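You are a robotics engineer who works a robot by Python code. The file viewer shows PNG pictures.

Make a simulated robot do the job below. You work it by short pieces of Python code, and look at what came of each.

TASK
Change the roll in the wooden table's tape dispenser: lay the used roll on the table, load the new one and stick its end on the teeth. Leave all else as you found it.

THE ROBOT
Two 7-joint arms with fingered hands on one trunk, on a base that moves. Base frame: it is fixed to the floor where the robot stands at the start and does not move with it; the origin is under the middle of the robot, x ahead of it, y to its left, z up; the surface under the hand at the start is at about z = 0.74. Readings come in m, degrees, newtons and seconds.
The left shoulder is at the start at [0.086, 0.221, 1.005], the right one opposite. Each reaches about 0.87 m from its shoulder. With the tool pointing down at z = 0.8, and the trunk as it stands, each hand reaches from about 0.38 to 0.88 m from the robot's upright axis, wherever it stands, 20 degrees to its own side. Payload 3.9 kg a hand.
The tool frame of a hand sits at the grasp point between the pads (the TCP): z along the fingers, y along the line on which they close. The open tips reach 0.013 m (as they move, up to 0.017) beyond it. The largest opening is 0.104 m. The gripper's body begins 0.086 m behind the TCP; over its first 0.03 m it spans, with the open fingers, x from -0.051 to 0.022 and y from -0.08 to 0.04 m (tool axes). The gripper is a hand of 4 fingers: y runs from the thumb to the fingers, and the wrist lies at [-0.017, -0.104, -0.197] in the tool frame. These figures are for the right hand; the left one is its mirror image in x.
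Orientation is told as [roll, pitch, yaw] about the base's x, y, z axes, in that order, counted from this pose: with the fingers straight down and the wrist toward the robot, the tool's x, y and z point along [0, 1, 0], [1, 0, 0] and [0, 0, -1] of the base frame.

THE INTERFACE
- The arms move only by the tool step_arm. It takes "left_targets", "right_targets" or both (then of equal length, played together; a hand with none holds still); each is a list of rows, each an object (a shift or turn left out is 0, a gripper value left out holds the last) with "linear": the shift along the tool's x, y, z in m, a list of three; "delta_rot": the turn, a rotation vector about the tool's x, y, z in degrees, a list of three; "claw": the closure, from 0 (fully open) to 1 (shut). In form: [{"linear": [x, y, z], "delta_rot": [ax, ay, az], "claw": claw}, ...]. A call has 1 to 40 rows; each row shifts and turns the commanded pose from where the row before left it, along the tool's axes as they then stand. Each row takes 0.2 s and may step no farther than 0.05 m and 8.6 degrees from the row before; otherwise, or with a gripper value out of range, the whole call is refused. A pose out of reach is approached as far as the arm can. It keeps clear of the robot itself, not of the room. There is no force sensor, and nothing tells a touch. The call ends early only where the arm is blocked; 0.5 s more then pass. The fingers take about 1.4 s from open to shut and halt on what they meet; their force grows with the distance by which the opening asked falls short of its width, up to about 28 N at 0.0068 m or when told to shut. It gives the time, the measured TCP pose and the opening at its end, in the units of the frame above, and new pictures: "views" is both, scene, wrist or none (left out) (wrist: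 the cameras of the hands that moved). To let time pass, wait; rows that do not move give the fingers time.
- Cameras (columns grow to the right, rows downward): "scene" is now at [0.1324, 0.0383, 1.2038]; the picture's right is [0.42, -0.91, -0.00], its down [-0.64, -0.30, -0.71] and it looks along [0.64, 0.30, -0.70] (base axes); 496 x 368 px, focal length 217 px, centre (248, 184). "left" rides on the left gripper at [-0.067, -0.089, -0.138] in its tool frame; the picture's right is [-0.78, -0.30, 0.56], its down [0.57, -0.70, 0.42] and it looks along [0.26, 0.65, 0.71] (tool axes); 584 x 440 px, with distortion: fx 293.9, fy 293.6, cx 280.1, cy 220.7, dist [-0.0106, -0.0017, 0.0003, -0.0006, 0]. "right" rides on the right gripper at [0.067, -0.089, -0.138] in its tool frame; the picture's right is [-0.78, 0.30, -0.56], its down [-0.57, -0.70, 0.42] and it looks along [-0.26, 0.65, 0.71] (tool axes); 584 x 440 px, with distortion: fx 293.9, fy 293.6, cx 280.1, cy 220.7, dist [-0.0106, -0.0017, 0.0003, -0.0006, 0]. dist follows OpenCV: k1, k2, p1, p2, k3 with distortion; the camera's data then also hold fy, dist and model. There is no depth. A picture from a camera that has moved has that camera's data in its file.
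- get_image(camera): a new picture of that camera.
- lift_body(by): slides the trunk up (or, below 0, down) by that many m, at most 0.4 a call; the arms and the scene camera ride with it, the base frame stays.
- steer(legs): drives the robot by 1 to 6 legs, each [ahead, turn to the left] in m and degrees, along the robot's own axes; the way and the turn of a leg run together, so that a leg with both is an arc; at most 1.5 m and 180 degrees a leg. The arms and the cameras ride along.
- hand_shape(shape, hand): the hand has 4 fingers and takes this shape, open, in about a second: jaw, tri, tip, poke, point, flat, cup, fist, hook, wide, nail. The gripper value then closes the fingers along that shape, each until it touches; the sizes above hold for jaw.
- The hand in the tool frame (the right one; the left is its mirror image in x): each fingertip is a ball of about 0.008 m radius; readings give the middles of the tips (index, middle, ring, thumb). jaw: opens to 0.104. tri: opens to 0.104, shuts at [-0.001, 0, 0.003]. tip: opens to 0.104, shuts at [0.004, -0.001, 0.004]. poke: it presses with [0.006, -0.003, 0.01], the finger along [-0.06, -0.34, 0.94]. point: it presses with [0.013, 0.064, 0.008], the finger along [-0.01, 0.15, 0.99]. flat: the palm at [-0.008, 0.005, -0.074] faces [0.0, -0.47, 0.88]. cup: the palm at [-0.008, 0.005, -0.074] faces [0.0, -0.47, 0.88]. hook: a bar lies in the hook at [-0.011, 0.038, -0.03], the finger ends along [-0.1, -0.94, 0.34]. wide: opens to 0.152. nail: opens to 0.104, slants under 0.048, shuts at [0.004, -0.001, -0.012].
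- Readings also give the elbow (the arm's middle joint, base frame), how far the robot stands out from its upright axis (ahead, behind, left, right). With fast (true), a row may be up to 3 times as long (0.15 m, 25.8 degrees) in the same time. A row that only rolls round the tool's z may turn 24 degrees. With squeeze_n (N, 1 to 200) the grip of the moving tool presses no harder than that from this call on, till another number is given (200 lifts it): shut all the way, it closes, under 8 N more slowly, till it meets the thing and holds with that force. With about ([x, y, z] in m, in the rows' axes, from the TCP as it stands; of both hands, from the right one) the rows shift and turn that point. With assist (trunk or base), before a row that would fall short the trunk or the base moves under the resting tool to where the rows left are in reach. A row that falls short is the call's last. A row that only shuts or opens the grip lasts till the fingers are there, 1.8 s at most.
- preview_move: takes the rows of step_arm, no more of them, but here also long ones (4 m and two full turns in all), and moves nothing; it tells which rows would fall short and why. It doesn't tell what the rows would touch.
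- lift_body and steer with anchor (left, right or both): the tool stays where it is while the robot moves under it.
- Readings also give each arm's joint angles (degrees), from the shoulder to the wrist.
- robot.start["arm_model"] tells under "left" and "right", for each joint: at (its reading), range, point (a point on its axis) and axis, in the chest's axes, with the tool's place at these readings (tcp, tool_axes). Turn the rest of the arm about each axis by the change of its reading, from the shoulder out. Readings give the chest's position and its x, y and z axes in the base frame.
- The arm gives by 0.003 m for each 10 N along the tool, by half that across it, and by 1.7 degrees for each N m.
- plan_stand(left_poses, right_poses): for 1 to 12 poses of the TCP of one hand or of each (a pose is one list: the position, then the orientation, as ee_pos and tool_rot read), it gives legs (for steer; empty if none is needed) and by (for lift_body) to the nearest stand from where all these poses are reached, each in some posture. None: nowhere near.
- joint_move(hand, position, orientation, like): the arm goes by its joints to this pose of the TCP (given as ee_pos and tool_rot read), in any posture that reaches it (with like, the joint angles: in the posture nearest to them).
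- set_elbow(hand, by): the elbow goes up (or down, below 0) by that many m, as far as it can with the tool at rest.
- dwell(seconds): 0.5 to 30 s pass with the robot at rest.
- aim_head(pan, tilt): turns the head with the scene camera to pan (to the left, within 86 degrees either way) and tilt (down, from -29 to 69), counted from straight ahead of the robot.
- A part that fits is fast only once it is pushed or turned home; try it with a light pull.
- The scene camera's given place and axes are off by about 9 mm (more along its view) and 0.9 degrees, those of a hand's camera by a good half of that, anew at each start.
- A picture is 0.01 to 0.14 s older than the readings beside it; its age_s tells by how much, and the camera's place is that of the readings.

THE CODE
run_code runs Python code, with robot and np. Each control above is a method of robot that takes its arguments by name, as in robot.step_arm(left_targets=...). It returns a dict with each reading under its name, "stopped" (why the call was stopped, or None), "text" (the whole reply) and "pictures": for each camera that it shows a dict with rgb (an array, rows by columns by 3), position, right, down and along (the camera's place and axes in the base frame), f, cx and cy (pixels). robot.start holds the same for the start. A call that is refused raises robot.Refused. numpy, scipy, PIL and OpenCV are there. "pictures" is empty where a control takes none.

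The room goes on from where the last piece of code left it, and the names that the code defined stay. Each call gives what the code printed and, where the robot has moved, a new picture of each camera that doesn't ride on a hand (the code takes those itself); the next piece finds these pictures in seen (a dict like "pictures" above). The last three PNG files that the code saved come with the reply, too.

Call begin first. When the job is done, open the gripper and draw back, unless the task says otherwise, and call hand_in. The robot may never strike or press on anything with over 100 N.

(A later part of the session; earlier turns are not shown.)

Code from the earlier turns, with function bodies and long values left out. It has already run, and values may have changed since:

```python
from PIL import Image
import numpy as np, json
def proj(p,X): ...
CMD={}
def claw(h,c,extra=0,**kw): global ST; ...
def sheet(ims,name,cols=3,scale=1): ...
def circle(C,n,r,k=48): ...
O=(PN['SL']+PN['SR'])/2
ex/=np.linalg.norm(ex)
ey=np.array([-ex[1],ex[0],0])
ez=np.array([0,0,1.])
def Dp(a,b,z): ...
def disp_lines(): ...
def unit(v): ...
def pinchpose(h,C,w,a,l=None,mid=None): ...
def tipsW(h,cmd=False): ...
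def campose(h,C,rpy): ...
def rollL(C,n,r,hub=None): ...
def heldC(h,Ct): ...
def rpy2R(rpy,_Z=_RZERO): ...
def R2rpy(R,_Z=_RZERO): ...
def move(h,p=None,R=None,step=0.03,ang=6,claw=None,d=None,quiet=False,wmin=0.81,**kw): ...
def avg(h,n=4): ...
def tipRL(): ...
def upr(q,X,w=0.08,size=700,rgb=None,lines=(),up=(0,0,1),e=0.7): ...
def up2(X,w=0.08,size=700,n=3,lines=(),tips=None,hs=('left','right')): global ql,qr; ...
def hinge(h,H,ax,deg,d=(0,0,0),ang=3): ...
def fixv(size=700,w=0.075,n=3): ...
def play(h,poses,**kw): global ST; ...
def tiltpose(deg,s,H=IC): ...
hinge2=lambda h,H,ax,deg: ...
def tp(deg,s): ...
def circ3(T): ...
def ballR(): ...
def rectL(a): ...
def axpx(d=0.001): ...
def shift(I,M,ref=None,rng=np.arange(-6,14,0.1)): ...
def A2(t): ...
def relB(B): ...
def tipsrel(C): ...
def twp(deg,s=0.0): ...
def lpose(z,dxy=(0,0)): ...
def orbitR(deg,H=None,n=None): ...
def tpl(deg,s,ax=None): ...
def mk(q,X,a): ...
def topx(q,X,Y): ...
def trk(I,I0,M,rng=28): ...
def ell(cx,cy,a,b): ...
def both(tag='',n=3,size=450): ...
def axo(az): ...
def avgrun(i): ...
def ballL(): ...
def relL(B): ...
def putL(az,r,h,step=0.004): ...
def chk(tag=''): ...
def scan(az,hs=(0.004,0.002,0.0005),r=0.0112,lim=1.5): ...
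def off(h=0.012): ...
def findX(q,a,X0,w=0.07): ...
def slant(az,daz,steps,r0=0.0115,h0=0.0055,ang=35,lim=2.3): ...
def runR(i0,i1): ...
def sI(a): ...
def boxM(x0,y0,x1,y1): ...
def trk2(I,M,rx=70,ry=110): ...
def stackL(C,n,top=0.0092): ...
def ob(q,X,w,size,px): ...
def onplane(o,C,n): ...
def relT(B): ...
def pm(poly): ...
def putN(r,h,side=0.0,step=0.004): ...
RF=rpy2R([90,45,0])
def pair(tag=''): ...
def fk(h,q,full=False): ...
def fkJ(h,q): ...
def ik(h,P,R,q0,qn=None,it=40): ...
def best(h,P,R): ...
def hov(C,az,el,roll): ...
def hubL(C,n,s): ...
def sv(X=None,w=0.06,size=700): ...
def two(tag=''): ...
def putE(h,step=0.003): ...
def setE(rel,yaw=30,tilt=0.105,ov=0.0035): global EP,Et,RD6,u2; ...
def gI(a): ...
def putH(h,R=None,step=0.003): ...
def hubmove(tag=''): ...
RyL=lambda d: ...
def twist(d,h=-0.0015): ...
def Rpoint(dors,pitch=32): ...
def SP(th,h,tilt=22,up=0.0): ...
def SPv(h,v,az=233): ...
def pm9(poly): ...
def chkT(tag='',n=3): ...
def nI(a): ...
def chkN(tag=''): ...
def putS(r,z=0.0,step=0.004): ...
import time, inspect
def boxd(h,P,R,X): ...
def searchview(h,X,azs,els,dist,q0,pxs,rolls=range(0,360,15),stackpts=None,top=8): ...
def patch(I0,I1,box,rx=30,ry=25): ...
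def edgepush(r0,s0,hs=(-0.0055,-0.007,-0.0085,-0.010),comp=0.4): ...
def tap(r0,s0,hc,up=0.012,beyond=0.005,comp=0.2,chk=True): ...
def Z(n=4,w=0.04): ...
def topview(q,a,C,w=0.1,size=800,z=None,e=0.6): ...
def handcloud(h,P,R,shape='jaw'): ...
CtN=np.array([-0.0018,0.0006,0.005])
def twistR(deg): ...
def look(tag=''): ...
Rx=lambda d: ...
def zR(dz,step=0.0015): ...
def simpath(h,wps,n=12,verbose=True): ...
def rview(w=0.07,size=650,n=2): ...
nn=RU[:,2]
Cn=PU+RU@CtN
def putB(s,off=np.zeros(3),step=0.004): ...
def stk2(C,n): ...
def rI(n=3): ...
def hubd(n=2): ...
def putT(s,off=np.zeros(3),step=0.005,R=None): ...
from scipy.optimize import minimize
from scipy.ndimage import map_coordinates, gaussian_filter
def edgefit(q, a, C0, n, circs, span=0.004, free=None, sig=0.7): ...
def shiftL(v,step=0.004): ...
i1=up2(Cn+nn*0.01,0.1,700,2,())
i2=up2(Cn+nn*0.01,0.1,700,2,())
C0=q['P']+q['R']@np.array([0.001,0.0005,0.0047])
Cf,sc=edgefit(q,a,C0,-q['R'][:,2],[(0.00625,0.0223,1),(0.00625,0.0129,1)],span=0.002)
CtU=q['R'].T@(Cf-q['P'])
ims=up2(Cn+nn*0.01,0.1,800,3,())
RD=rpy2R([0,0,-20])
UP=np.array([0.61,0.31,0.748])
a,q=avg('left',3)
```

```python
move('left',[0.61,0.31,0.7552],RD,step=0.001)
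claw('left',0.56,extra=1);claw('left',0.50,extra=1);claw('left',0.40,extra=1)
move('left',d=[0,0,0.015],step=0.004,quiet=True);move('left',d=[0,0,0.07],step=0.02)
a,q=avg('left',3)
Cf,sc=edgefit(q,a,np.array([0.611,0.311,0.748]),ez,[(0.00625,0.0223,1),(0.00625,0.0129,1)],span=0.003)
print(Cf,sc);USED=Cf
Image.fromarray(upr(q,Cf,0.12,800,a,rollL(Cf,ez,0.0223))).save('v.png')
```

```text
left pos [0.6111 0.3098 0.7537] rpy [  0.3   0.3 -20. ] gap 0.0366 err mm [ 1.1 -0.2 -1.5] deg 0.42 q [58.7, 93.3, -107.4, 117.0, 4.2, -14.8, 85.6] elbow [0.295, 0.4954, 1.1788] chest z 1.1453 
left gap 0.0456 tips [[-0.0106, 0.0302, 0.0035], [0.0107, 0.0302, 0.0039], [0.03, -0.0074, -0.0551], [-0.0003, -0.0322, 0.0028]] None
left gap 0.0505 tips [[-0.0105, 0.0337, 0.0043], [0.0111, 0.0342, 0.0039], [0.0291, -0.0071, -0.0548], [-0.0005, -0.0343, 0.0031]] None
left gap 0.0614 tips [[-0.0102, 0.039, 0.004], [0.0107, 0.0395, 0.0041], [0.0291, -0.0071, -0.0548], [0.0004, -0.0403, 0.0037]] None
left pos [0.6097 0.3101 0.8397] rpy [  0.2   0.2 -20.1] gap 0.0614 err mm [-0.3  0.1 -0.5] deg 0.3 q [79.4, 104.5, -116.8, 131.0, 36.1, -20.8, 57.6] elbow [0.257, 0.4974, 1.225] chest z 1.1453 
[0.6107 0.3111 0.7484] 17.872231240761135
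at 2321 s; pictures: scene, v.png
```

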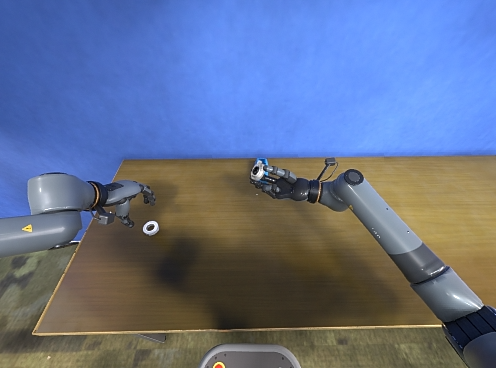

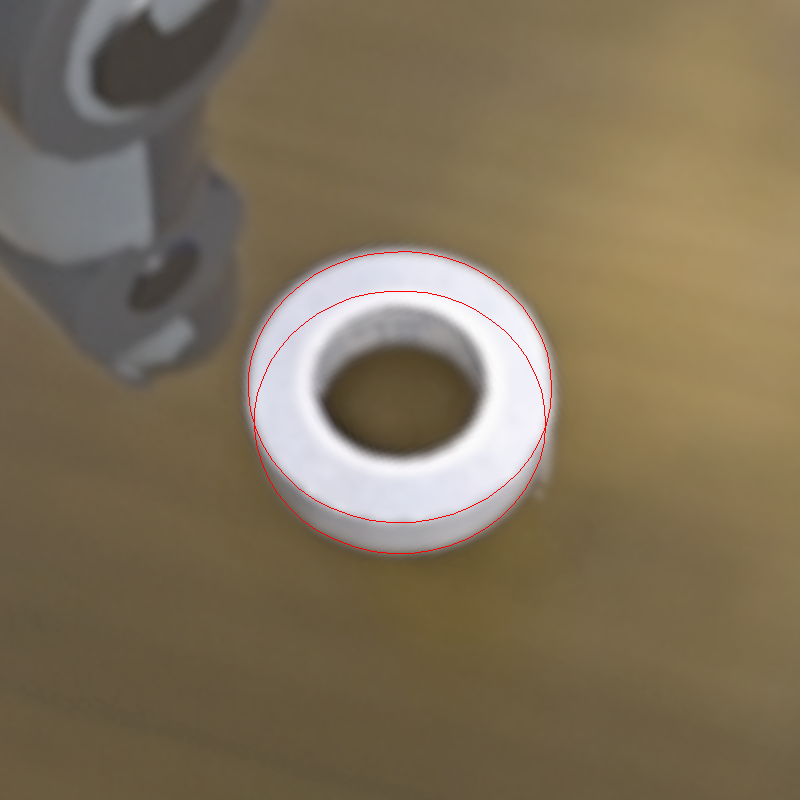

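```python
def hov2(C,R,rp=0.0195,phi=0):
    n=R[:,2];u=R[:,0]*np.cos(np.radians(phi))+R[:,1]*np.sin(np.radians(phi))
    PL,RL=pinchpose('left',np.array(C)+u*rp,-n,-u);return np.array(C)-R@CtN,PL,RL
ap=unit(-ez+0.2*ex)
PLd,RLd=pinchpose('left',Dp(-0.004,0,0.7975),-ey,ap);print('load',np.round(PLd,3),np.round(R2rpy(RLd)),ex,ey)
for rpy in([70,0,0],[70,0,15],[65,0,-10],[70,15,0]):
  for C in([0.70,0.0,0.81],[0.72,0.03,0.81]):
    R=rpy2R(rpy);PR,PL,RL=hov2(C,R)
    print(rpy,C)
    simpath('right',[([0.68,-0.06,0.90],RF),(PR+ez*0.04,R),(PR,R)])
    simpath('left',[([0.64,0.25,0.93],RD),(PL+R[:,0]*0.06,RL),(PL,RL),(PLd+ez*0.06,RLd),(PLd,RLd)])
```

```text
-15.  54.] e 0.000 jump 1 wrist 0.865 elbow 0.923 low 0.761
[0.64 0.25 0.93] [  0.   0. -20.] q [  91.  102. -108.  136.   59.  -36.   49.] e 0.000 jump 3 wrist 1.045 elbow 1.228 low 0.834
[0.704 0.029 0.887] [ -7. -22. -71.] q [ 76.  62. -83.  98. 144. -29. -56.] e 0.000 jump 18 wrist 1.028 elbow 1.165 low 0.843
[0.704 0.008 0.831] [ -7. -22. -71.] q [ 72.  55. -84.  92. 143. -26. -61.] e 0.000 jump 1 wrist 0.971 elbow 1.132 low 0.786
[ 0.862 -0.039  0.861] [ 10.  -6. -77.] q [ 85.  23. -85.  46. 124. -41. -56.] e 0.000 jump 7 wrist 0.979 elbow 1.135 low 0.791
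[ 0.862 -0.039  0.801] [ 10.  -6. -77.] q [ 79.  13. -82.  31. 126. -42. -66.] e 0.000 jump 2 wrist 0.986 elbow 1.101 low 0.776
[70, 0, 0] [0.72, 0.03, 0.81]
[ 0.68 -0.06  0.9 ] [90. 45. -0.] q [ 13.  48. -26. 117.  79. -40.  96.] e 0.000 jump 5 wrist 0.897 elbow 0.926 low 0.782
[0.719 0.026 0.853] [70.  0.  0.] q [ 20.  34. -41. 103.  51. -20.  64.] e 0.000 jump 3 wrist 0.905 elbow 0.918 low 0.798
[0.719 0.026 0.813] [70.  0.  0.] q [ 20.  33. -44.  98.  56. -15.  58.] e 0.000 jump 1 wrist 0.865 elbow 0.917 low 0.761
[0.64 0.25 0.93] [  0.   0. -20.] q [  91.  102. -108.  136.   59.  -36.   49.] e 0.000 jump 3 wrist 1.045 elbow 1.228 low 0.834
[0.724 0.059 0.887] [ -7. -22. -71.] q [ 76.  62. -83.  91. 150. -35. -63.] e 0.000 jump 17 wrist 1.028 elbow 1.166 low 0.843
[0.724 0.038 0.831] [ -7. -22. -71.] q [ 72.  55. -84.  86. 150. -32. -68.] e 0.000 jump 1 wrist 0.971 elbow 1.134 low 0.786
[ 0.862 -0.039  0.861] [ 10.  -6. -77.] q [ 85.  22. -87.  46. 127. -41. -57.] e 0.000 jump 7 wrist 0.979 elbow 1.136 low 0.791
[ 0.862 -0.039  0.801] [ 10.  -6. -77.] q [ 80.  13. -83.  30. 128. -42. -67.] e 0.000 jump 2 wrist 0.986 elbow 1.103 low 0.776
[70, 0, 15] [0.7, 0.0, 0.81]
[ 0.68 -0.06  0.9 ] [90. 45. -0.] q [ 13.  48. -26. 117.  79. -40.  96.] e 0.000 jump 5 wrist 0.897 elbow 0.926 low 0.782
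[ 0.7   -0.004  0.853] [70.  0. 15.] q [ 22.  36. -31.  98.  95. -37.  23.] e 0.000 jump 6 wrist 0.905 elbow 0.933 low 0.799
[ 0.7   -0.004  0.813] [70.  0. 15.] q [ 22.  34. -31.  92.  99. -37.  14.] e 0.000 jump 1 wrist 0.865 elbow 0.925 low 0.761
[0.64 0.25 0.93] [  0.   0. -20.] q [  91.  102. -108.  136.   59.  -36.   49.] e 0.000 jump 3 wrist 1.045 elbow 1.228 low 0.834
[0.697 0.029 0.887] [ -7. -22. -56.] q [  80.   67. -104.  111.   39.    3.   51.] e 0.000 jump 4 wrist 1.028 elbow 1.179 low 0.843
[0.702 0.009 0.831] [ -7. -22. -56.] q [ 68.  59. -96. 104.  36.   1.  47.] e 0.000 jump 1 wrist 0.971 elbow 1.121 low 0.786
[ 0.862 -0.039  0.861] [ 10.  -6. -77.] q [  94.   18. -139.   40.   27.   39.   80.] e 0.000 jump 10 wrist 0.978 elbow 1.137 low 0.791
[ 0.862 -0.039  0.801] [ 10.  -6. -77.] q [  83.   10. -144.   22.   30.   43.   79.] e 0.000 jump 3 wrist 0.986 elbow 1.088 low 0.776
[70, 0, 15] [0.72, 0.03, 0.81]
[ 0.68 -0.06  0.9 ] [90. 45. -0.] q [ 13.  48. -26. 117.  79. -40.  96.] e 0.000 jump 5 wrist 0.897 elbow 0.926 low 0.782
[0.72  0.026 0.853] [70.  0. 15.] q [ 27.  32. -33.  93.  93. -36.  24.] e 0.000 jump 6 wrist 0.905 elbow 0.934 low 0.799
[0.72  0.026 0.813] [70.  0. 15.] q [ 26.  29. -34.  86.  97. -36.  15.] e 0.000 jump 1 wrist 0.865 elbow 0.926 low 0.761
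[0.64 0.25 0.93] [  0.   0. -20.] q [  91.  102. -108.  136.   59.  -36.   49.] e 0.000 jump 3 wrist 1.045 elbow 1.228 low 0.834
[0.717 0.059 0.887] [ -7. -22. -56.] q [  92.   66. -119.  109.   57.   12.   39.] e 0.000 jump 5 wrist 1.028 elbow 1.219 low 0.843
[0.722 0.039 0.831] [ -7. -22. -56.] q [  81.   60. -110.  103.   65.    9.   27.] e 0.000 jump 1 wrist 0.971 elbow 1.169 low 0.786
[ 0.862 -0.039  0.861] [ 10.  -6. -77.] q [  96.   17. -144.   42.   35.   39.   77.] e 0.000 jump 9 wrist 0.978 elbow 1.168 low 0.791
[ 0.862 -0.039  0.801] [ 10.  -6. -77.] q [  83.   10. -145.   23.   32.   43.   78.] e 0.001 jump 4 wrist 0.986 elbow 1.091 low 0.776
[65, 0, -10] [0.7, 0.0, 0.81]
[ 0.68 -0.06  0.9 ] [90. 45. -0.] q [ 13.  48. -26. 117.  79. -40.  96.] e 0.000 jump 5 wrist 0.897 elbow 0.926 low 0.782
[ 0.699 -0.004  0.854] [ 65.   0. -10.] q [ 10.  33. -39. 111.  19. -26.  88.] e 0.000 jump 5 wrist 0.922 elbow 0.899 low 0.798
[ 0.699 -0.004  0.814] [ 65.   0. -10.] q [  9.  31. -40. 105.  18. -21.  86.] e 0.000 jump 1 wrist 0.882 elbow 0.893 low 0.762
[0.64 0.25 0.93] [  0.   0. -20.] q [  91.  102. -108.  136.   59.  -36.   49.] e 0.000 jump 3 wrist 1.045 elbow 1.228 low 0.834
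[0.71  0.034 0.884] [ -9. -27. -81.] q [ 74.  56. -81.  83. 159. -46. -76.] e 0.000 jump 20 wrist 1.009 elbow 1.148 low 0.834
[0.706 0.009 0.83 ] [ -9. -27. -81.] q [ 71.  49. -82.  78. 158. -43. -80.] e 0.000 jump 1 wrist 0.955 elbow 1.117 low 0.780
[ 0.862 -0.039  0.861] [ 10.  -6. -77.] q [ 86.  22. -89.  45. 129. -40. -58.] e 0.000 jump 6 wrist 0.964 elbow 1.121 low 0.785
[ 0.862 -0.039  0.801] [ 10.  -6. -77.] q [ 81.  13. -85.  30. 130. -42. -68.] e 0.000 jump 2 wrist 0.986 elbow 1.104 low 0.776
[65, 0, -10] [0.72, 0.03, 0.81]
[ 0.68 -0.06  0.9 ] [90. 45. -0.] q [ 13.  48. -26. 117.  79. -40.  96.] e 0.000 jump 5 wrist 0.897 elbow 0.926 low 0.782
[0.719 0.026 0.854] [ 65.   0. -10.] q [ 15.  28. -41. 105.  16. -27.  90.] e 0.000 jump 5 wrist 0.922 elbow 0.895 low 0.798
[0.719 0.026 0.814] [ 65.   0. -10.] q [ 13.  26. -42.  99.  14. -21.  89.] e 0.000 jump 1 wrist 0.882 elbow 0.889 low 0.762
[0.64 0.25 0.93] [  0.   0. -20.] q [  91.  102. -108.  136.   59.  -36.   49.] e 0.000 jump 3 wrist 1.045 elbow 1.228 low 0.834
[0.73  0.064 0.884] [ -9. -27. -81.] q [ 75.  55. -82.  75. 162. -52. -80.] e 0.000 jump 20 wrist 1.009 elbow 1.149 low 0.834
[0.726 0.039 0.83 ] [ -9. -27. -81.] q [ 71.  49. -83.  70. 162. -49. -84.] e 0.000 jump 1 wrist 0.955 elbow 1.119 low 0.780
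[ 0.862 -0.039  0.861] [ 10.  -6. -77.] q [ 87.  22. -90.  45. 132. -40. -58.] e 0.000 jump 5 wrist 0.964 elbow 1.123 low 0.785
[ 0.862 -0.039  0.801] [ 10.  -6. -77.] q [ 81.  12. -86.  29. 132. -42. -68.] e 0.000 jump 2 wrist 0.986 elbow 1.105 low 0.776
[70, 15, 0] [0.7, 0.0, 0.81]
[ 0.68 -0.06  0.9 ] [90. 45. -0.] q [ 13.  48. -26. 117.  79. -40.  96.] e 0.000 jump 5 wrist 0.897 elbow 0.926 low 0.782
[ 0.7   -0.004  0.853] [70. 15.  0.] q [ 19.  39. -37. 108.  60. -33.  72.] e 0.000 jump 2 wrist 0.930 elbow 0.931 low 0.783
[ 0.7   -0.004  0.813] [70. 15.  0.] q [ 18.  37. -39. 103.  62. -29.  66.] e 0.000 jump 1 wrist 0.890 elbow 0.925 low 0.743
[0.64 0.25 0.93] [  0.   0. -20.] q [  91.  102. -108.  136.   59.  -36.   49.] e 0.000 jump 3 wrist 1.045 elbow 1.228 low 0.834
[0.724 0.029 0.884] [-22. -16. -67.] q [ 78.  52. -84.  79. 152. -45. -52.] e 0.000 jump 13 wrist 1.023 elbow 1.157 low 0.833
[0.71  0.008 0.829] [-22. -16. -67.] q [ 74.  48. -86.  78. 151. -40. -56.] e 0.000 jump 0 wrist 0.969 elbow 1.130 low 0.779
[ 0.862 -0.039  0.861] [ 10.  -6. -77.] q [ 85.  22. -87.  46. 127. -41. -57.] e 0.000 jump 5 wrist 0.977 elbow 1.133 low 0.784
[ 0.862 -0.039  0.801] [ 10.  -6. -77.] q [ 80.  13. -83.  30. 128. -42. -67.] e 0.000 jump 2 wrist 0.986 elbow 1.103 low 0.776
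[70, 15, 0] [0.72, 0.03, 0.81]
[ 0.68 -0.06  0.9 ] [90. 45. -0.] q [ 13.  48. -26. 117.  79. -40.  96.] e 0.000 jump 5 wrist 0.897 elbow 0.926 low 0.782
[0.72  0.026 0.853] [70. 15.  0.] q [ 23.  34. -39. 103.  56. -33.  74.] e 0.000 jump 2 wrist 0.930 elbow 0.928 low 0.783
[0.72  0.026 0.813] [70. 15.  0.] q [ 23.  33. -42.  98.  59. -29.  68.] e 0.000 jump 1 wrist 0.890 elbow 0.922 low 0.743
[0.64 0.25 0.93] [  0.   0. -20.] q [  91.  102. -108.  136.   59.  -36.   49.] e 0.000 jump 3 wrist 1.045 elbow 1.228 low 0.834
[0.744 0.059 0.884] [-22. -16. -67.] q [ 79.  51. -85.  71. 155. -51. -57.] e 0.000 jump 14 wrist 1.023 elbow 1.156 low 0.833
[0.73  0.038 0.829] [-22. -16. -67.] q [ 75.  47. -86.  71. 155. -46. -60.] e 0.000 jump 0 wrist 0.969 elbow 1.130 low 0.779
[ 0.862 -0.039  0.861] [ 10.  -6. -77.] q [ 86.  22. -88.  45. 129. -40. -57.] e 0.000 jump 4 wrist 0.977 elbow 1.132 low 0.784
[ 0.862 -0.039  0.801] [ 10.  -6. -77.] q [ 80.  13. -85.  30. 130. -42. -68.] e 0.000 jump 2 wrist 0.986 elbow 1.104 low 0.776
at 2321 s; pictures: none, as the robot has not moved
```

```python
RH=rpy2R([70,0,12]);CH=np.array([0.70,0.01,0.818]);PR,PL,RL=hov2(CH,RH)
move('right',[0.68,-0.06,0.90],RF,step=0.012,ang=4,quiet=True)
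move('right',PR+ez*0.04,RH,step=0.012,ang=4,quiet=True);move('right',PR,RH,step=0.01)
move('left',[0.65,0.24,0.92],RD,quiet=True)
ST=robot.hand_shape(shape='tip',hand='left');claw('left',0.72,extra=3)
uH=RH[:,0];nH=RH[:,2]
move('left',PL+uH*0.08+nH*0.04,RL,quiet=True);move('left',PL+uH*0.05,RL,step=0.015)
Cr=heldC('right',CtN)
def newH(C,n,s=-0.0012): return [(circle(C+n*o,n,0.0242),'lime') for o in(-0.00625,0.00625)]+[(circle(C+n*(s+o),n,0.0116),'orange') for o in(-0.01155,0.01155)]
ims=up2(Cr+uH*0.02,0.13,900,3,newH(Cr,nH))
sheet(ims,'v.png',2)
```

```text
right pos [0.7014 0.0068 0.8214] rpy [70.1  0.1 11.8] gap 0.0397 err mm [ 1.1  0.9 -0. ] deg 0.25 q [23.1, 37.6, -37.7, 96.2, 96.5, -28.6, 21.9] elbow [0.3362, -0.3764, 0.9393] chest z 1.1467 
left gap 0.0292 tips [[-0.0095, 0.0204, 0.0043], [0.0103, -0.0034, -0.0463], [0.0291, -0.0071, -0.0548], [-0.0002, -0.0236, 0.0029]] None
left pos [0.6999 0.0376 0.8835] rpy [ -7.1 -21.6 -59.1] gap 0.0296 err mm [ 0.9  1.8 -2.4] deg 0.47 q [93.9, 64.1, -119.2, 111.0, 64.2, 10.8, 32.3] elbow [0.4366, 0.3995, 1.2251] chest z 1.1452
at 2337 s; pictures: scene, v.png
```

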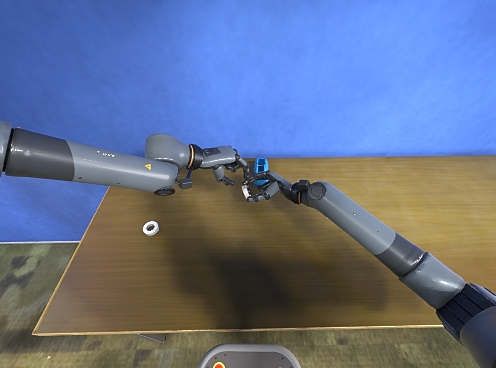

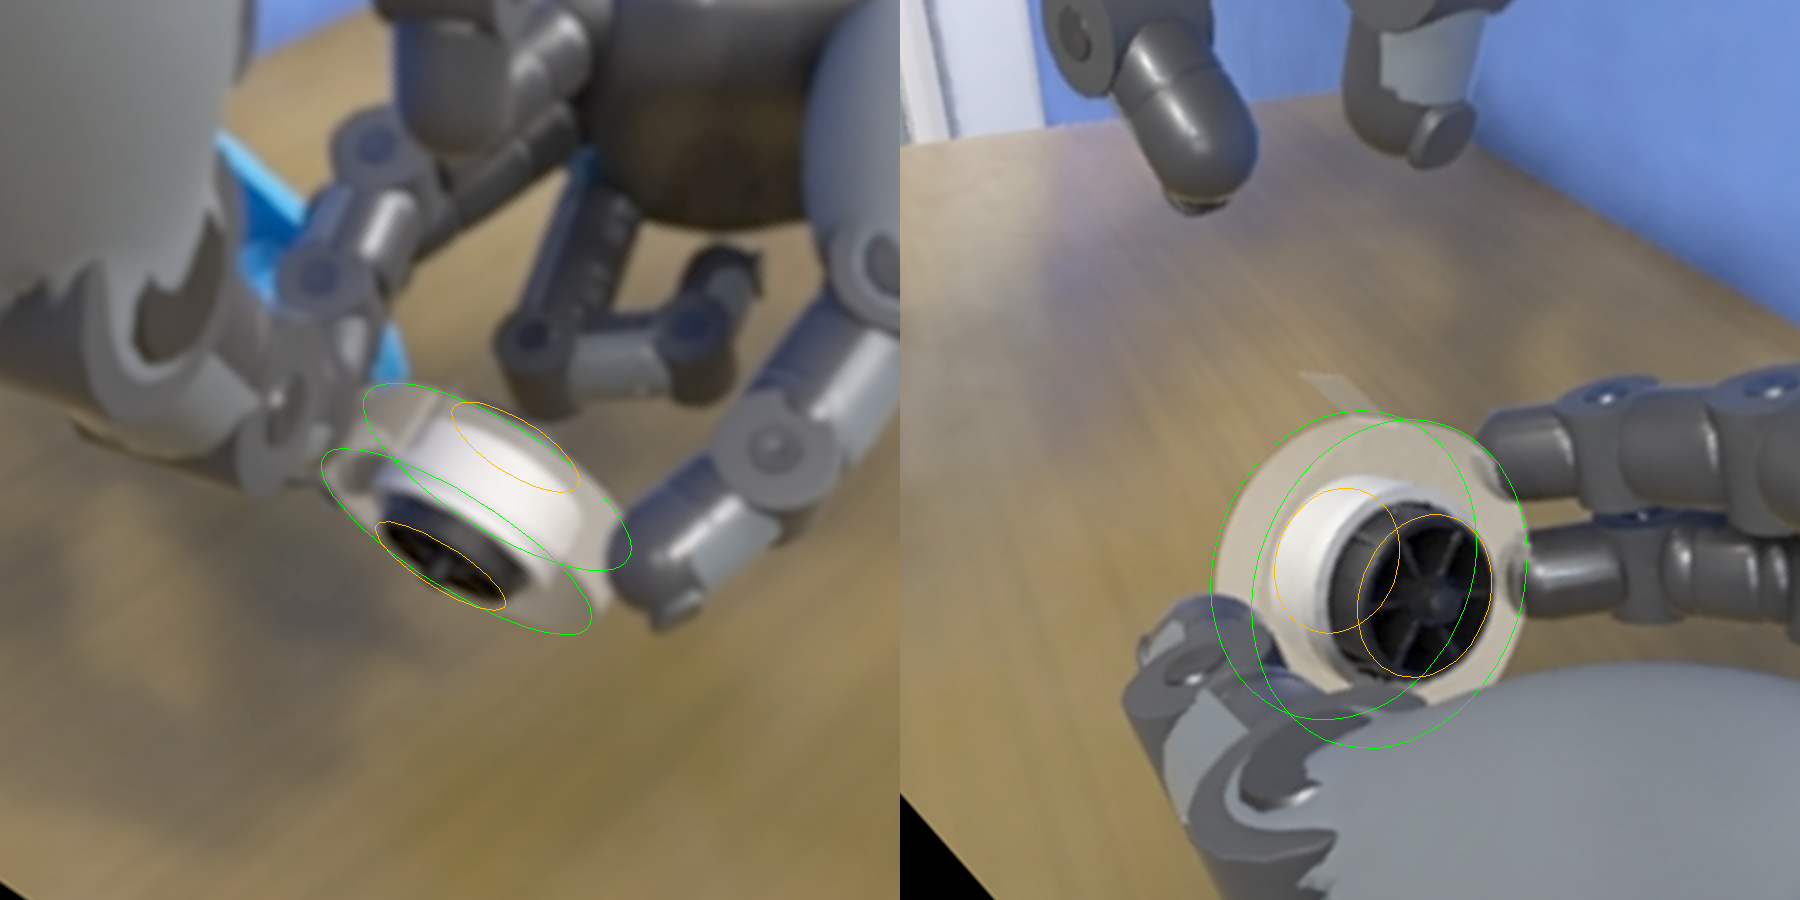

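```python
def edgefit5(views,C0,n0,circs,span=0.002,dn=2.0,sig=0.7,tries=8,fixn=False):
    gs=[[gaussian_filter(a[...,k].astype(float),sig) for k in range(3)] for q,a in views]
    e1=unit(np.cross(n0,[0.3,0.5,0.81]));e2=np.cross(n0,e1)
    def un(x): return C0+x[:3]/1000,(n0 if fixn else unit(n0+np.radians(x[3])*e1+np.radians(x[4])*e2))
    def score(x):
        C,n=un(x);tot=0
        for (q,a),g in zip(views,gs):
            for o,r,w in circs:
                p=proj(q,circle(C+n*o,n,r,72));t=np.gradient(p,axis=0);t/=np.linalg.norm(t,axis=1)[:,None]+1e-9;nv=np.c_[t[:,1],-t[:,0]]*0.6
                d=np.sqrt(sum((map_coordinates(x_,(p+nv)[:,::-1].T,order=1)-map_coordinates(x_,(p-nv)[:,::-1].T,order=1))**2 for x_ in g))
                tot+=w*np.sqrt(d).mean()
        return tot-0.01*(x[3]**2+x[4]**2)*0.2
    b=None
    for k in range(tries):
        x0=np.random.RandomState(k).uniform(-1,1,5)*np.r_[[span*1000]*3,dn,dn]*(k>0)
        r=minimize(lambda x:-score(x),x0,method='Nelder-Mead',options={'xatol':0.05,'fatol':1e-4,'initial_simplex':np.vstack([x0,x0+np.eye(5)*1.0])})
        if b is None or r.fun<b.fun: b=r
    C,n=un(b.x);return C,n,-b.fun
move('left',PL+uH*0.022+np.array([0,-0.001,0.002]),RL,step=0.008)
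aL_,qL_=avg('left',5);aR_,qR_=avg('right',5)
circs=[(-0.00625,0.0242,1),(0.00625,0.0242,1),(-0.00625,0.01525,0.5),(0.00625,0.01525,0.5),(-0.0127,0.0116,1),(0.0104,0.0116,1)]
Cr=heldC('right',CtN)
for nm,v in(('L',[(qL_,aL_)]),('R',[(qR_,aR_)])):
    C,n,sc=edgefit5(v,Cr,nH,circs);print(nm,'dC in RH axes',RH.T@(C-Cr)*1000,'n in RH',np.degrees(RH.T@n)[:2],sc)
    if nm=='L': CLf,nLf=C,n
    else: CRf,nRf=C,n
T=tipsW('left')[[0,3]];print('tips rel roll (RH axes)',(T-Cr)@RH*1000)
sheet([upr(qL_,Cr+uH*0.015,0.1,900,aL_,newH(CLf,nLf)),upr(qR_,Cr+uH*0.015,0.1,900,aR_,newH(CRf,nRf))],'v.png',2)
```

```text
left pos [0.702  0.0262 0.8596] rpy [ -7.2 -21.7 -59.1] gap 0.0296 err mm [ 1.   0.8 -2. ] deg 0.38 q [86.9, 62.1, -113.0, 108.9, 65.8, 8.1, 27.7] elbow [0.4432, 0.4007, 1.1967] chest z 1.1452 
L dC in RH axes [-1.2815  1.0138 -1.6247] n in RH [-1.5742 -0.2541] 22.315870974439967
R dC in RH axes [-0.7024 -0.1726 -1.0166] n in RH [-1.5022 -1.4112] 23.02741371339465
tips rel roll (RH axes) [[ 41.0014   1.1348 -22.6657]
 [ 40.2056  -3.2391  22.1081]]
at 2338 s; pictures: scene, v.png
```

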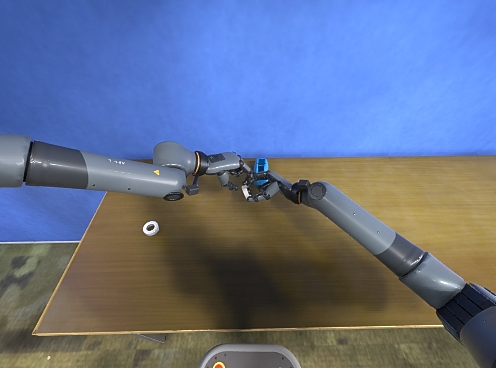

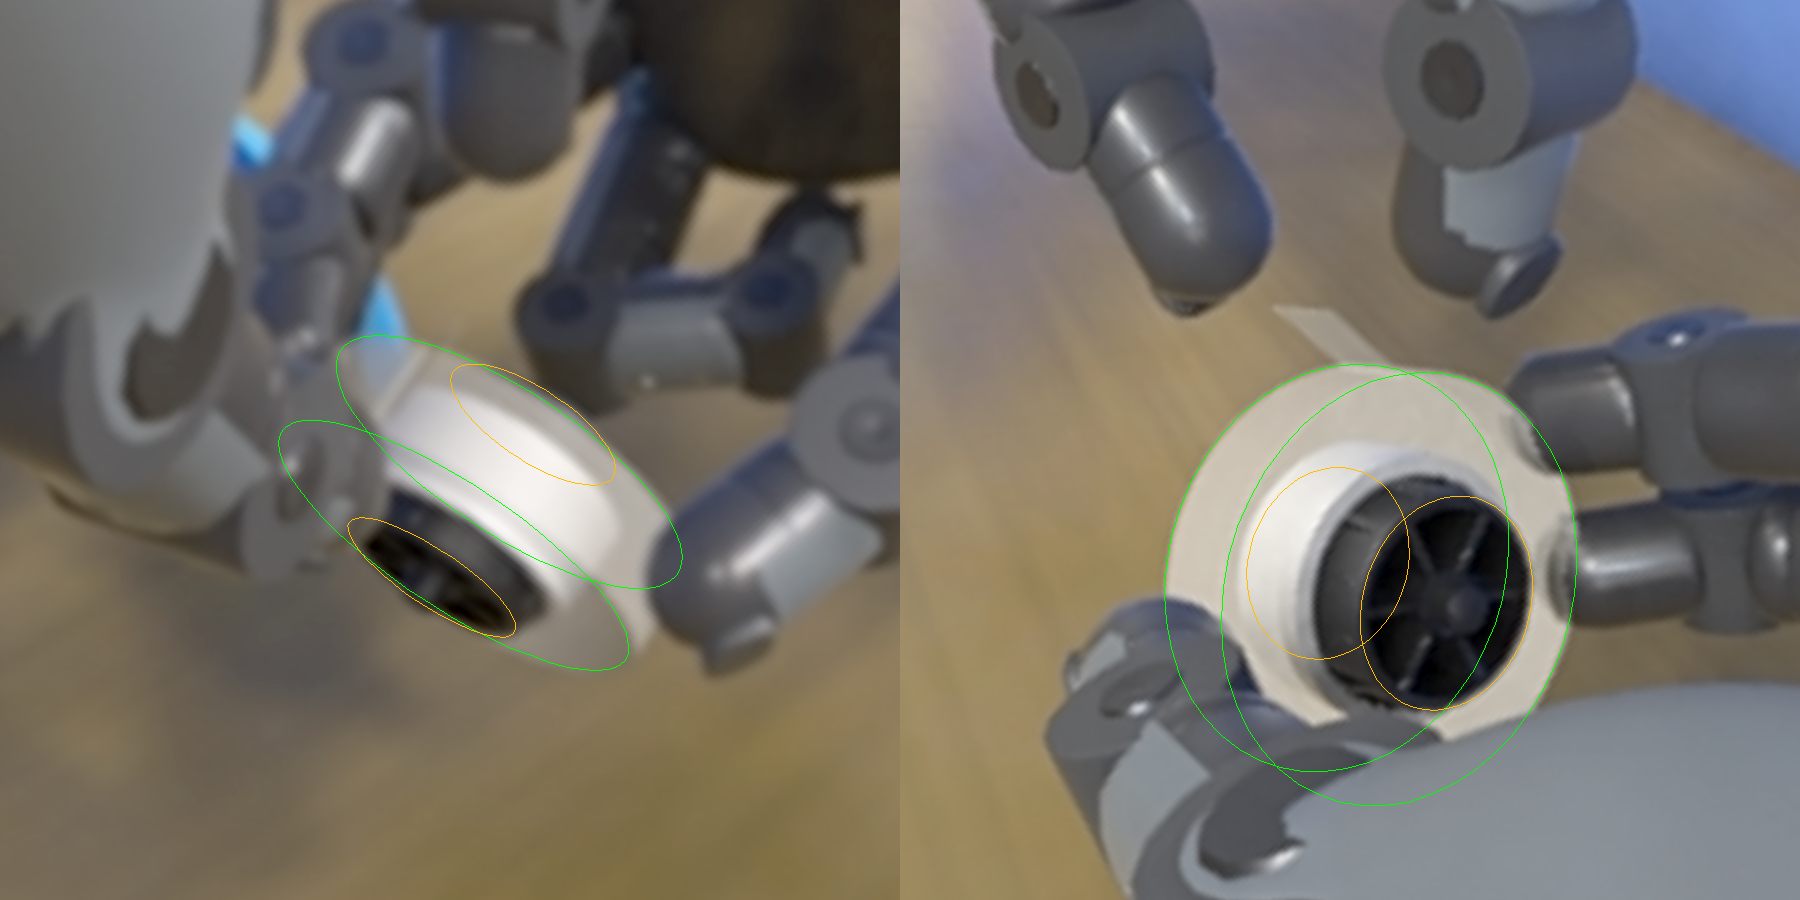

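```python
nF=unit(nLf*0.6+nRf*0.4);uF=unit(uH-nF*(uH@nF))
eL=qL_['P']-CMD['left'][0];print('left err',eL*1000)
PL2,RL2=pinchpose('left',CLf+uF*0.0205,-nF,-uF)
move('left',PL2-eL+uF*0.008,RL2,step=0.004,quiet=True)
claw('left',0.78,extra=1)
move('left',PL2-eL,RL2,step=0.002)
aL_,qL_=avg('left',4);aR_,qR_=avg('right',4)
C,n,sc=edgefit5([(qL_,aL_)],CLf,nF,circs,span=0.001,fixn=True);
T=np.array([qL_['P']+qL_['R']@np.array(t) for t in ST['left_fingertips']])[[0,3]];F_=np.array([uF,np.cross(nF,uF),nF]).T
print('tips rel roll',(T-C)@F_*1000,(C-CLf)*1000)
sheet([upr(qL_,Cr+uH*0.015,0.1,900,aL_,newH(C,nF)),upr(qR_,Cr+uH*0.015,0.1,900,aR_,())],'v.png',2)
```

```text
left err [ 0.6236  0.2531 -0.915 ]
left gap 0.0227 tips [[-0.0077, 0.0182, 0.0041], [0.0103, -0.0034, -0.0463], [0.0291, -0.0071, -0.0548], [0.0, -0.0197, 0.0039]] None
left pos [0.7063 0.0192 0.8376] rpy [ -7.9 -23.1 -58.4] gap 0.0227 err mm [ 2.1  0.5 -2.2] deg 0.2 q [80.1, 60.1, -107.9, 106.1, 66.7, 7.8, 23.8] elbow [0.4464, 0.4015, 1.1687] chest z 1.1452 
tips rel roll [[ 20.2161   2.5333 -18.8734]
 [ 18.4875  -1.3533  19.5668]] [-0.0468 -0.1457 -0.142 ]
at 2343 s; pictures: scene, v.png
```

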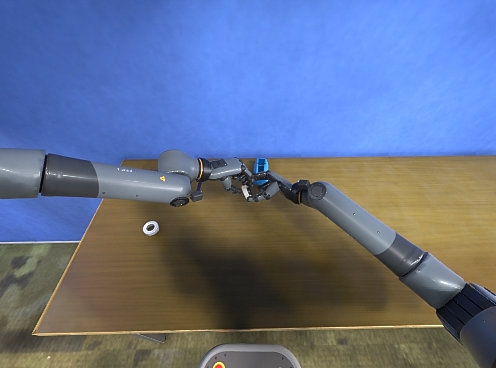

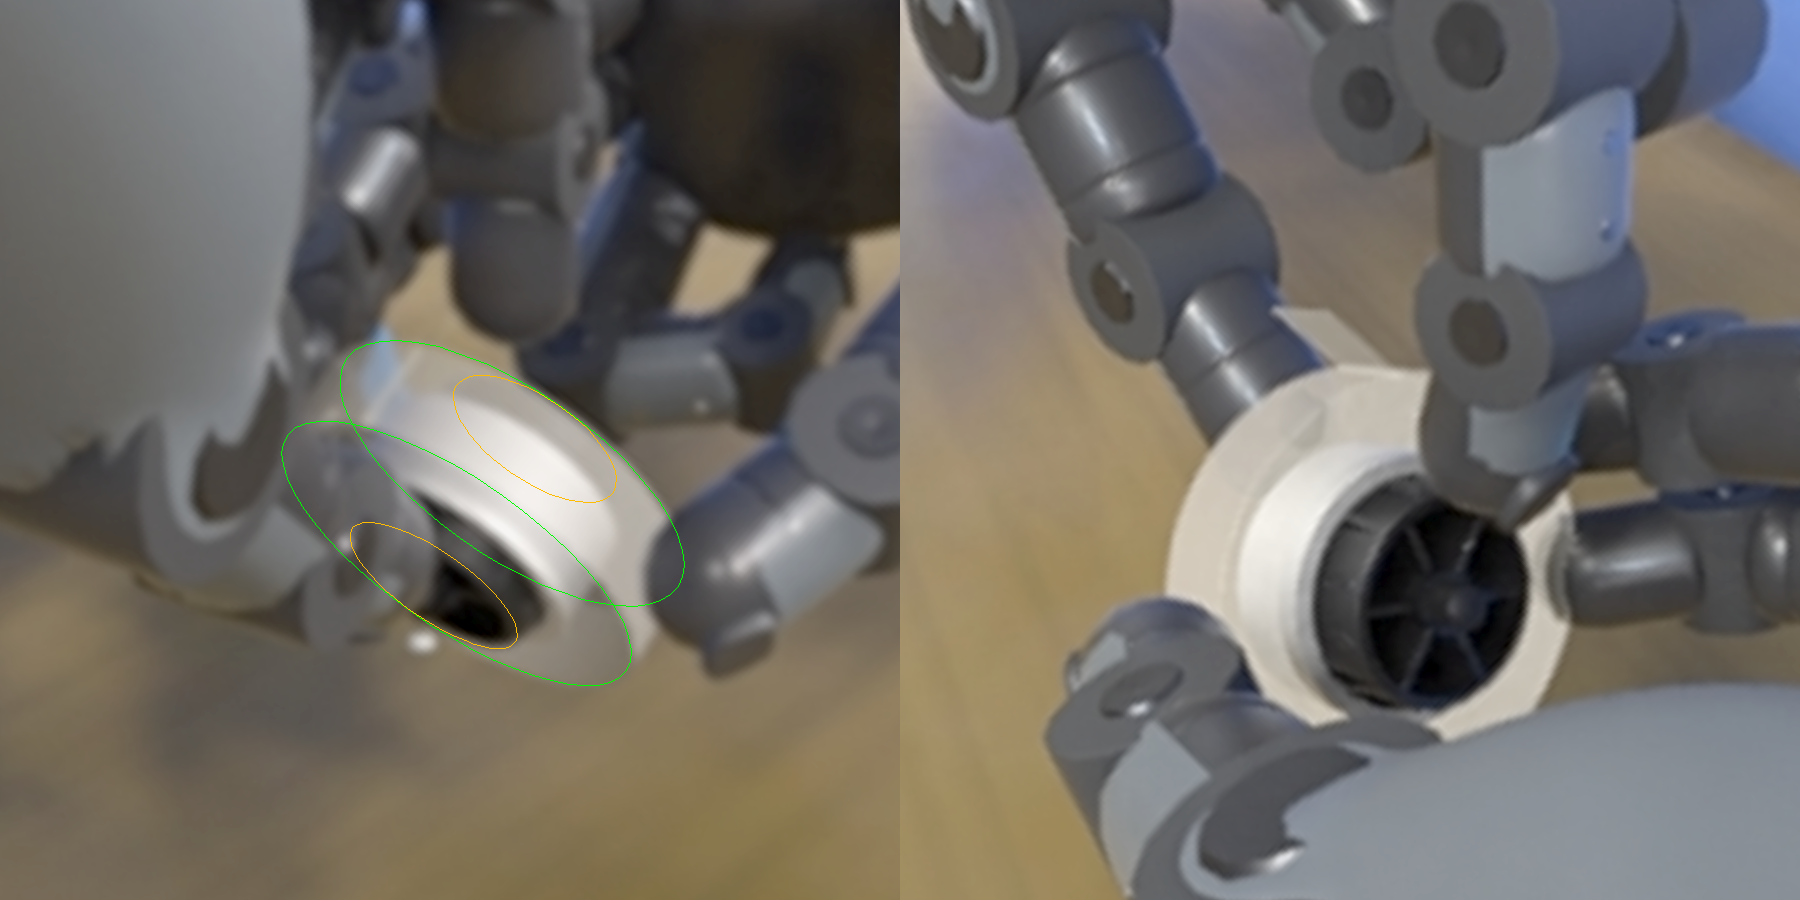

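```python
move('left',d=uF*0.0008-nF*0.0003,quiet=True)
claw('left',0.84,extra=1)
claw('left',1.0,extra=4,squeeze_n=6)
aL_,qL_=avg('left',4);aR_,qR_=avg('right',4)
C,n,sc=edgefit5([(qL_,aL_)],CLf,nF,circs,span=0.001,fixn=True);
T=np.array([qL_['P']+qL_['R']@np.array(t) for t in ST['left_fingertips']])[[0,3]]
print('tips rel roll',(T-C)@F_*1000,(C-CLf)*1000)
sheet([upr(qL_,Cr+uH*0.015,0.1,900,aL_,newH(C,nF)),upr(qR_,Cr+uH*0.015,0.1,900,aR_,())],'v.png',2)
```

```text
left gap 0.0159 tips [[-0.008, 0.0107, 0.0029], [0.0114, -0.0028, -0.0511], [0.0296, -0.0078, -0.0598], [0.0, -0.0134, 0.002]] None
left gap 0.0113 tips [[-0.008, 0.0107, 0.0029], [0.0105, -0.0026, -0.0572], [0.0308, -0.004, -0.0636], [0.0005, -0.0137, 0.002]] None
tips rel roll [[ 19.1261   0.9794 -12.5379]
 [ 18.742    1.8733  13.2976]] [-1.4345  1.6452  2.5846]
at 2346 s; pictures: scene, v.png
```

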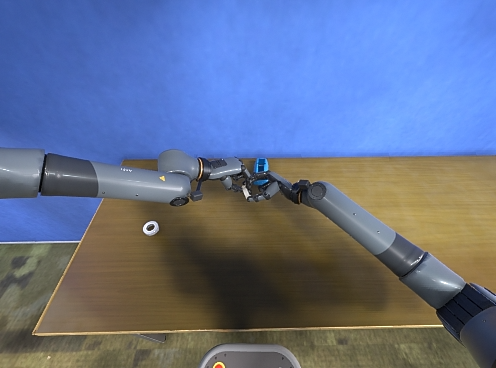

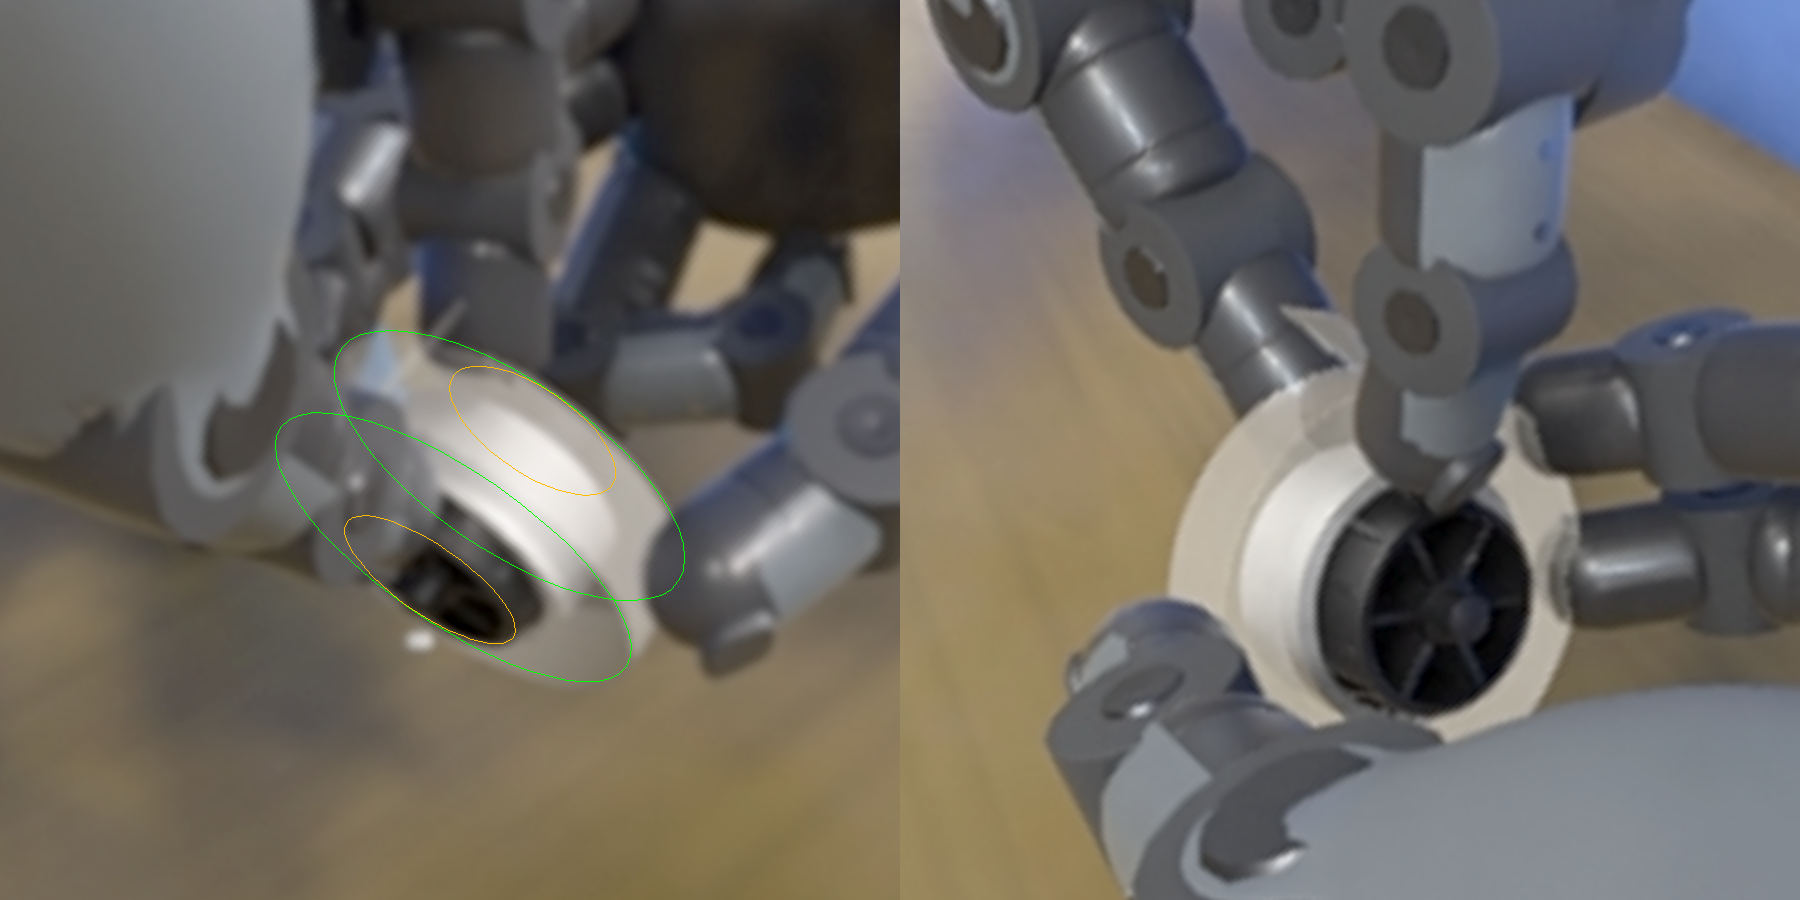

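```python
claw('right',0.54,extra=1);claw('right',0.47,extra=1);claw('right',0.38,extra=1)
print(ST['left_finger_gap'],ST['left_fingertips'])
i1=up2(Cr+uH*0.01,0.1,700,2,())
move('right',d=-nH*0.02-uH*0.003,step=0.004,quiet=True);move('right',d=-nH*0.04,step=0.01,quiet=True)
i2=up2(Cr+uH*0.01,0.1,700,3,())
print(ST['left_finger_gap'],ST['left_fingertips'])
sheet(i1+i2,'v.png',2)
```

```text
right gap 0.0477 tips [[0.0098, 0.0314, 0.0031], [-0.0106, 0.0322, 0.0041], [-0.0301, -0.0058, -0.0607], [0.0, -0.0329, 0.0025]] None
right gap 0.0542 tips [[0.01, 0.0354, 0.0044], [-0.0113, 0.0353, 0.0035], [-0.0302, -0.007, -0.0542], [-0.0002, -0.0354, 0.003]] None
right gap 0.0639 tips [[0.01, 0.0401, 0.0048], [-0.0108, 0.0397, 0.0044], [-0.0302, -0.007, -0.0542], [-0.0004, -0.0411, 0.0033]] None
0.0112 [[-0.008, 0.0107, 0.0029], [0.0105, -0.0026, -0.0572], [0.0308, -0.004, -0.0636], [-0.0001, -0.013, 0.0018]]
0.0112 [[-0.008, 0.0107, 0.0029], [0.0105, -0.0026, -0.0572], [0.0308, -0.004, -0.0636], [-0.0001, -0.013, 0.0018]]
at 2352 s; pictures: scene, v.png
```

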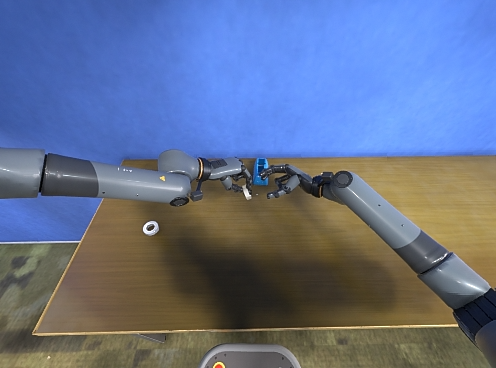

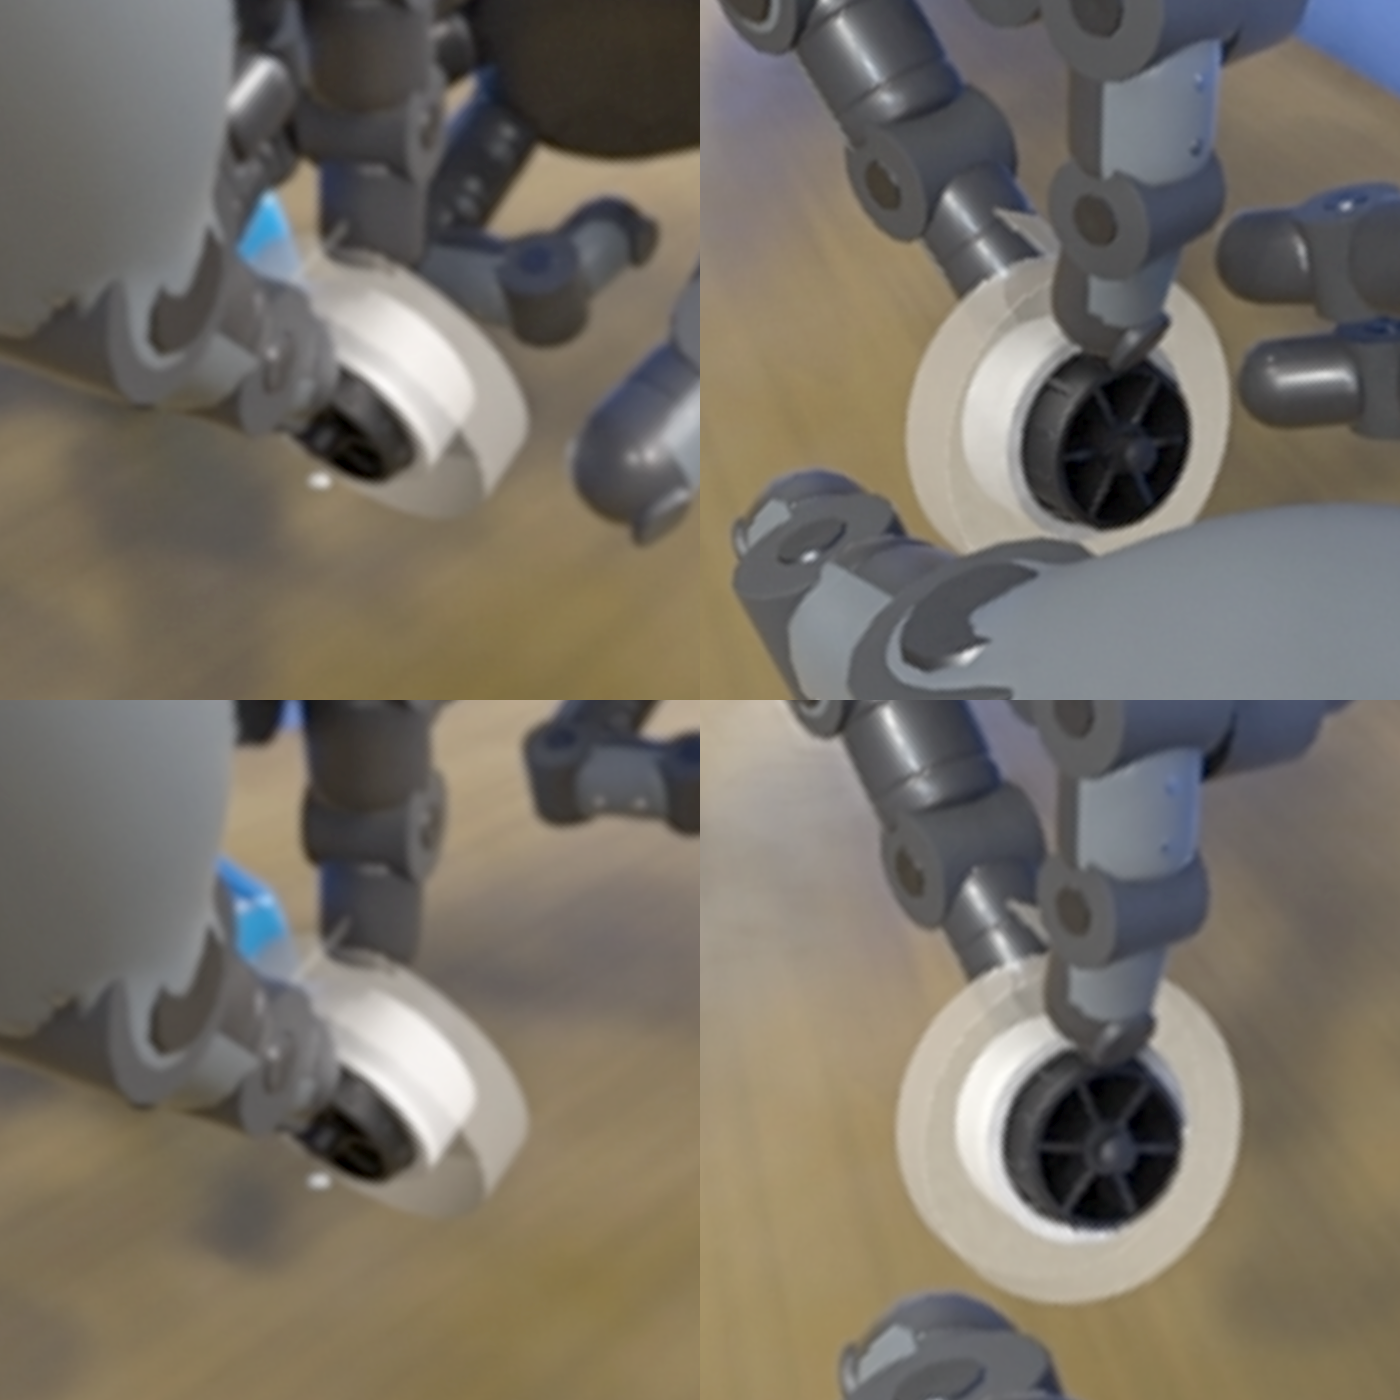

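```python
aL_,qL_=avg('left',5);aR_,qR_=avg('right',5)
for nm,v in(('L',[(qL_,aL_)]),('R',[(qR_,aR_)]),('both',[(qL_,aL_),(qR_,aR_)])):
    C,n,sc=edgefit5(v,CLf,nF,circs,span=0.001,dn=1.5);print(nm,'Ct',qL_['R'].T@(C-qL_['P'])*1000,'nt',qL_['R'].T@n,'dC',(C-CLf)@F_*1000,'dn',np.degrees(n@F_)[:2],sc)
CtP=qL_['R'].T@(C-qL_['P']);ntP=qL_['R'].T@n
sheet([upr(qL_,C,0.08,800,aL_,newH(C,n)),upr(qR_,C,0.08,800,aR_,newH(C,n))],'v.png',2)
move('right',d=-nH*0.04+ez*0.03,quiet=True)
ST=robot.hand_shape(shape='fist',hand='right')
PW3,RW3=campose('right',[0.715,-0.075,0.885],[0,-22,0]);print(PW3,R2rpy(RW3))
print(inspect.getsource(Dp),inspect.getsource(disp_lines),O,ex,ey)
```

```text
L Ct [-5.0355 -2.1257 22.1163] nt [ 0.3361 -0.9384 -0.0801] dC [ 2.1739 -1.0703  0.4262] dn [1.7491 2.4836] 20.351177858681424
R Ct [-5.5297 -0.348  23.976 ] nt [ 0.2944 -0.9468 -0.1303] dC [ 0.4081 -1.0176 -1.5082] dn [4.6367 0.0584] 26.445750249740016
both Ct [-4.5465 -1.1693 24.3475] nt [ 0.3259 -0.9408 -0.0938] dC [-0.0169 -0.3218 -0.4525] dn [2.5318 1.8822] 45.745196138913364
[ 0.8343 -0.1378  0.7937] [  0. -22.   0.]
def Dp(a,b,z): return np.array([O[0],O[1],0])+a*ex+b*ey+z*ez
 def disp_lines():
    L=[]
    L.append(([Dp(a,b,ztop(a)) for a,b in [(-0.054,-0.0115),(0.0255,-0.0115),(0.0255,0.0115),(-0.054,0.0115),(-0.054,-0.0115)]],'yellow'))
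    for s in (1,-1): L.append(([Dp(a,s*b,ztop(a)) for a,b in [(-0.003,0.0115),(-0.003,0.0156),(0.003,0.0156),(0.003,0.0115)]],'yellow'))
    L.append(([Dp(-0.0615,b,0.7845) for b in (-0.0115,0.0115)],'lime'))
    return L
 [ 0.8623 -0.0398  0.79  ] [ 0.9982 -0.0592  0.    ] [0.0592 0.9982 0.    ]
at 2354 s; pictures: scene, v.png
```

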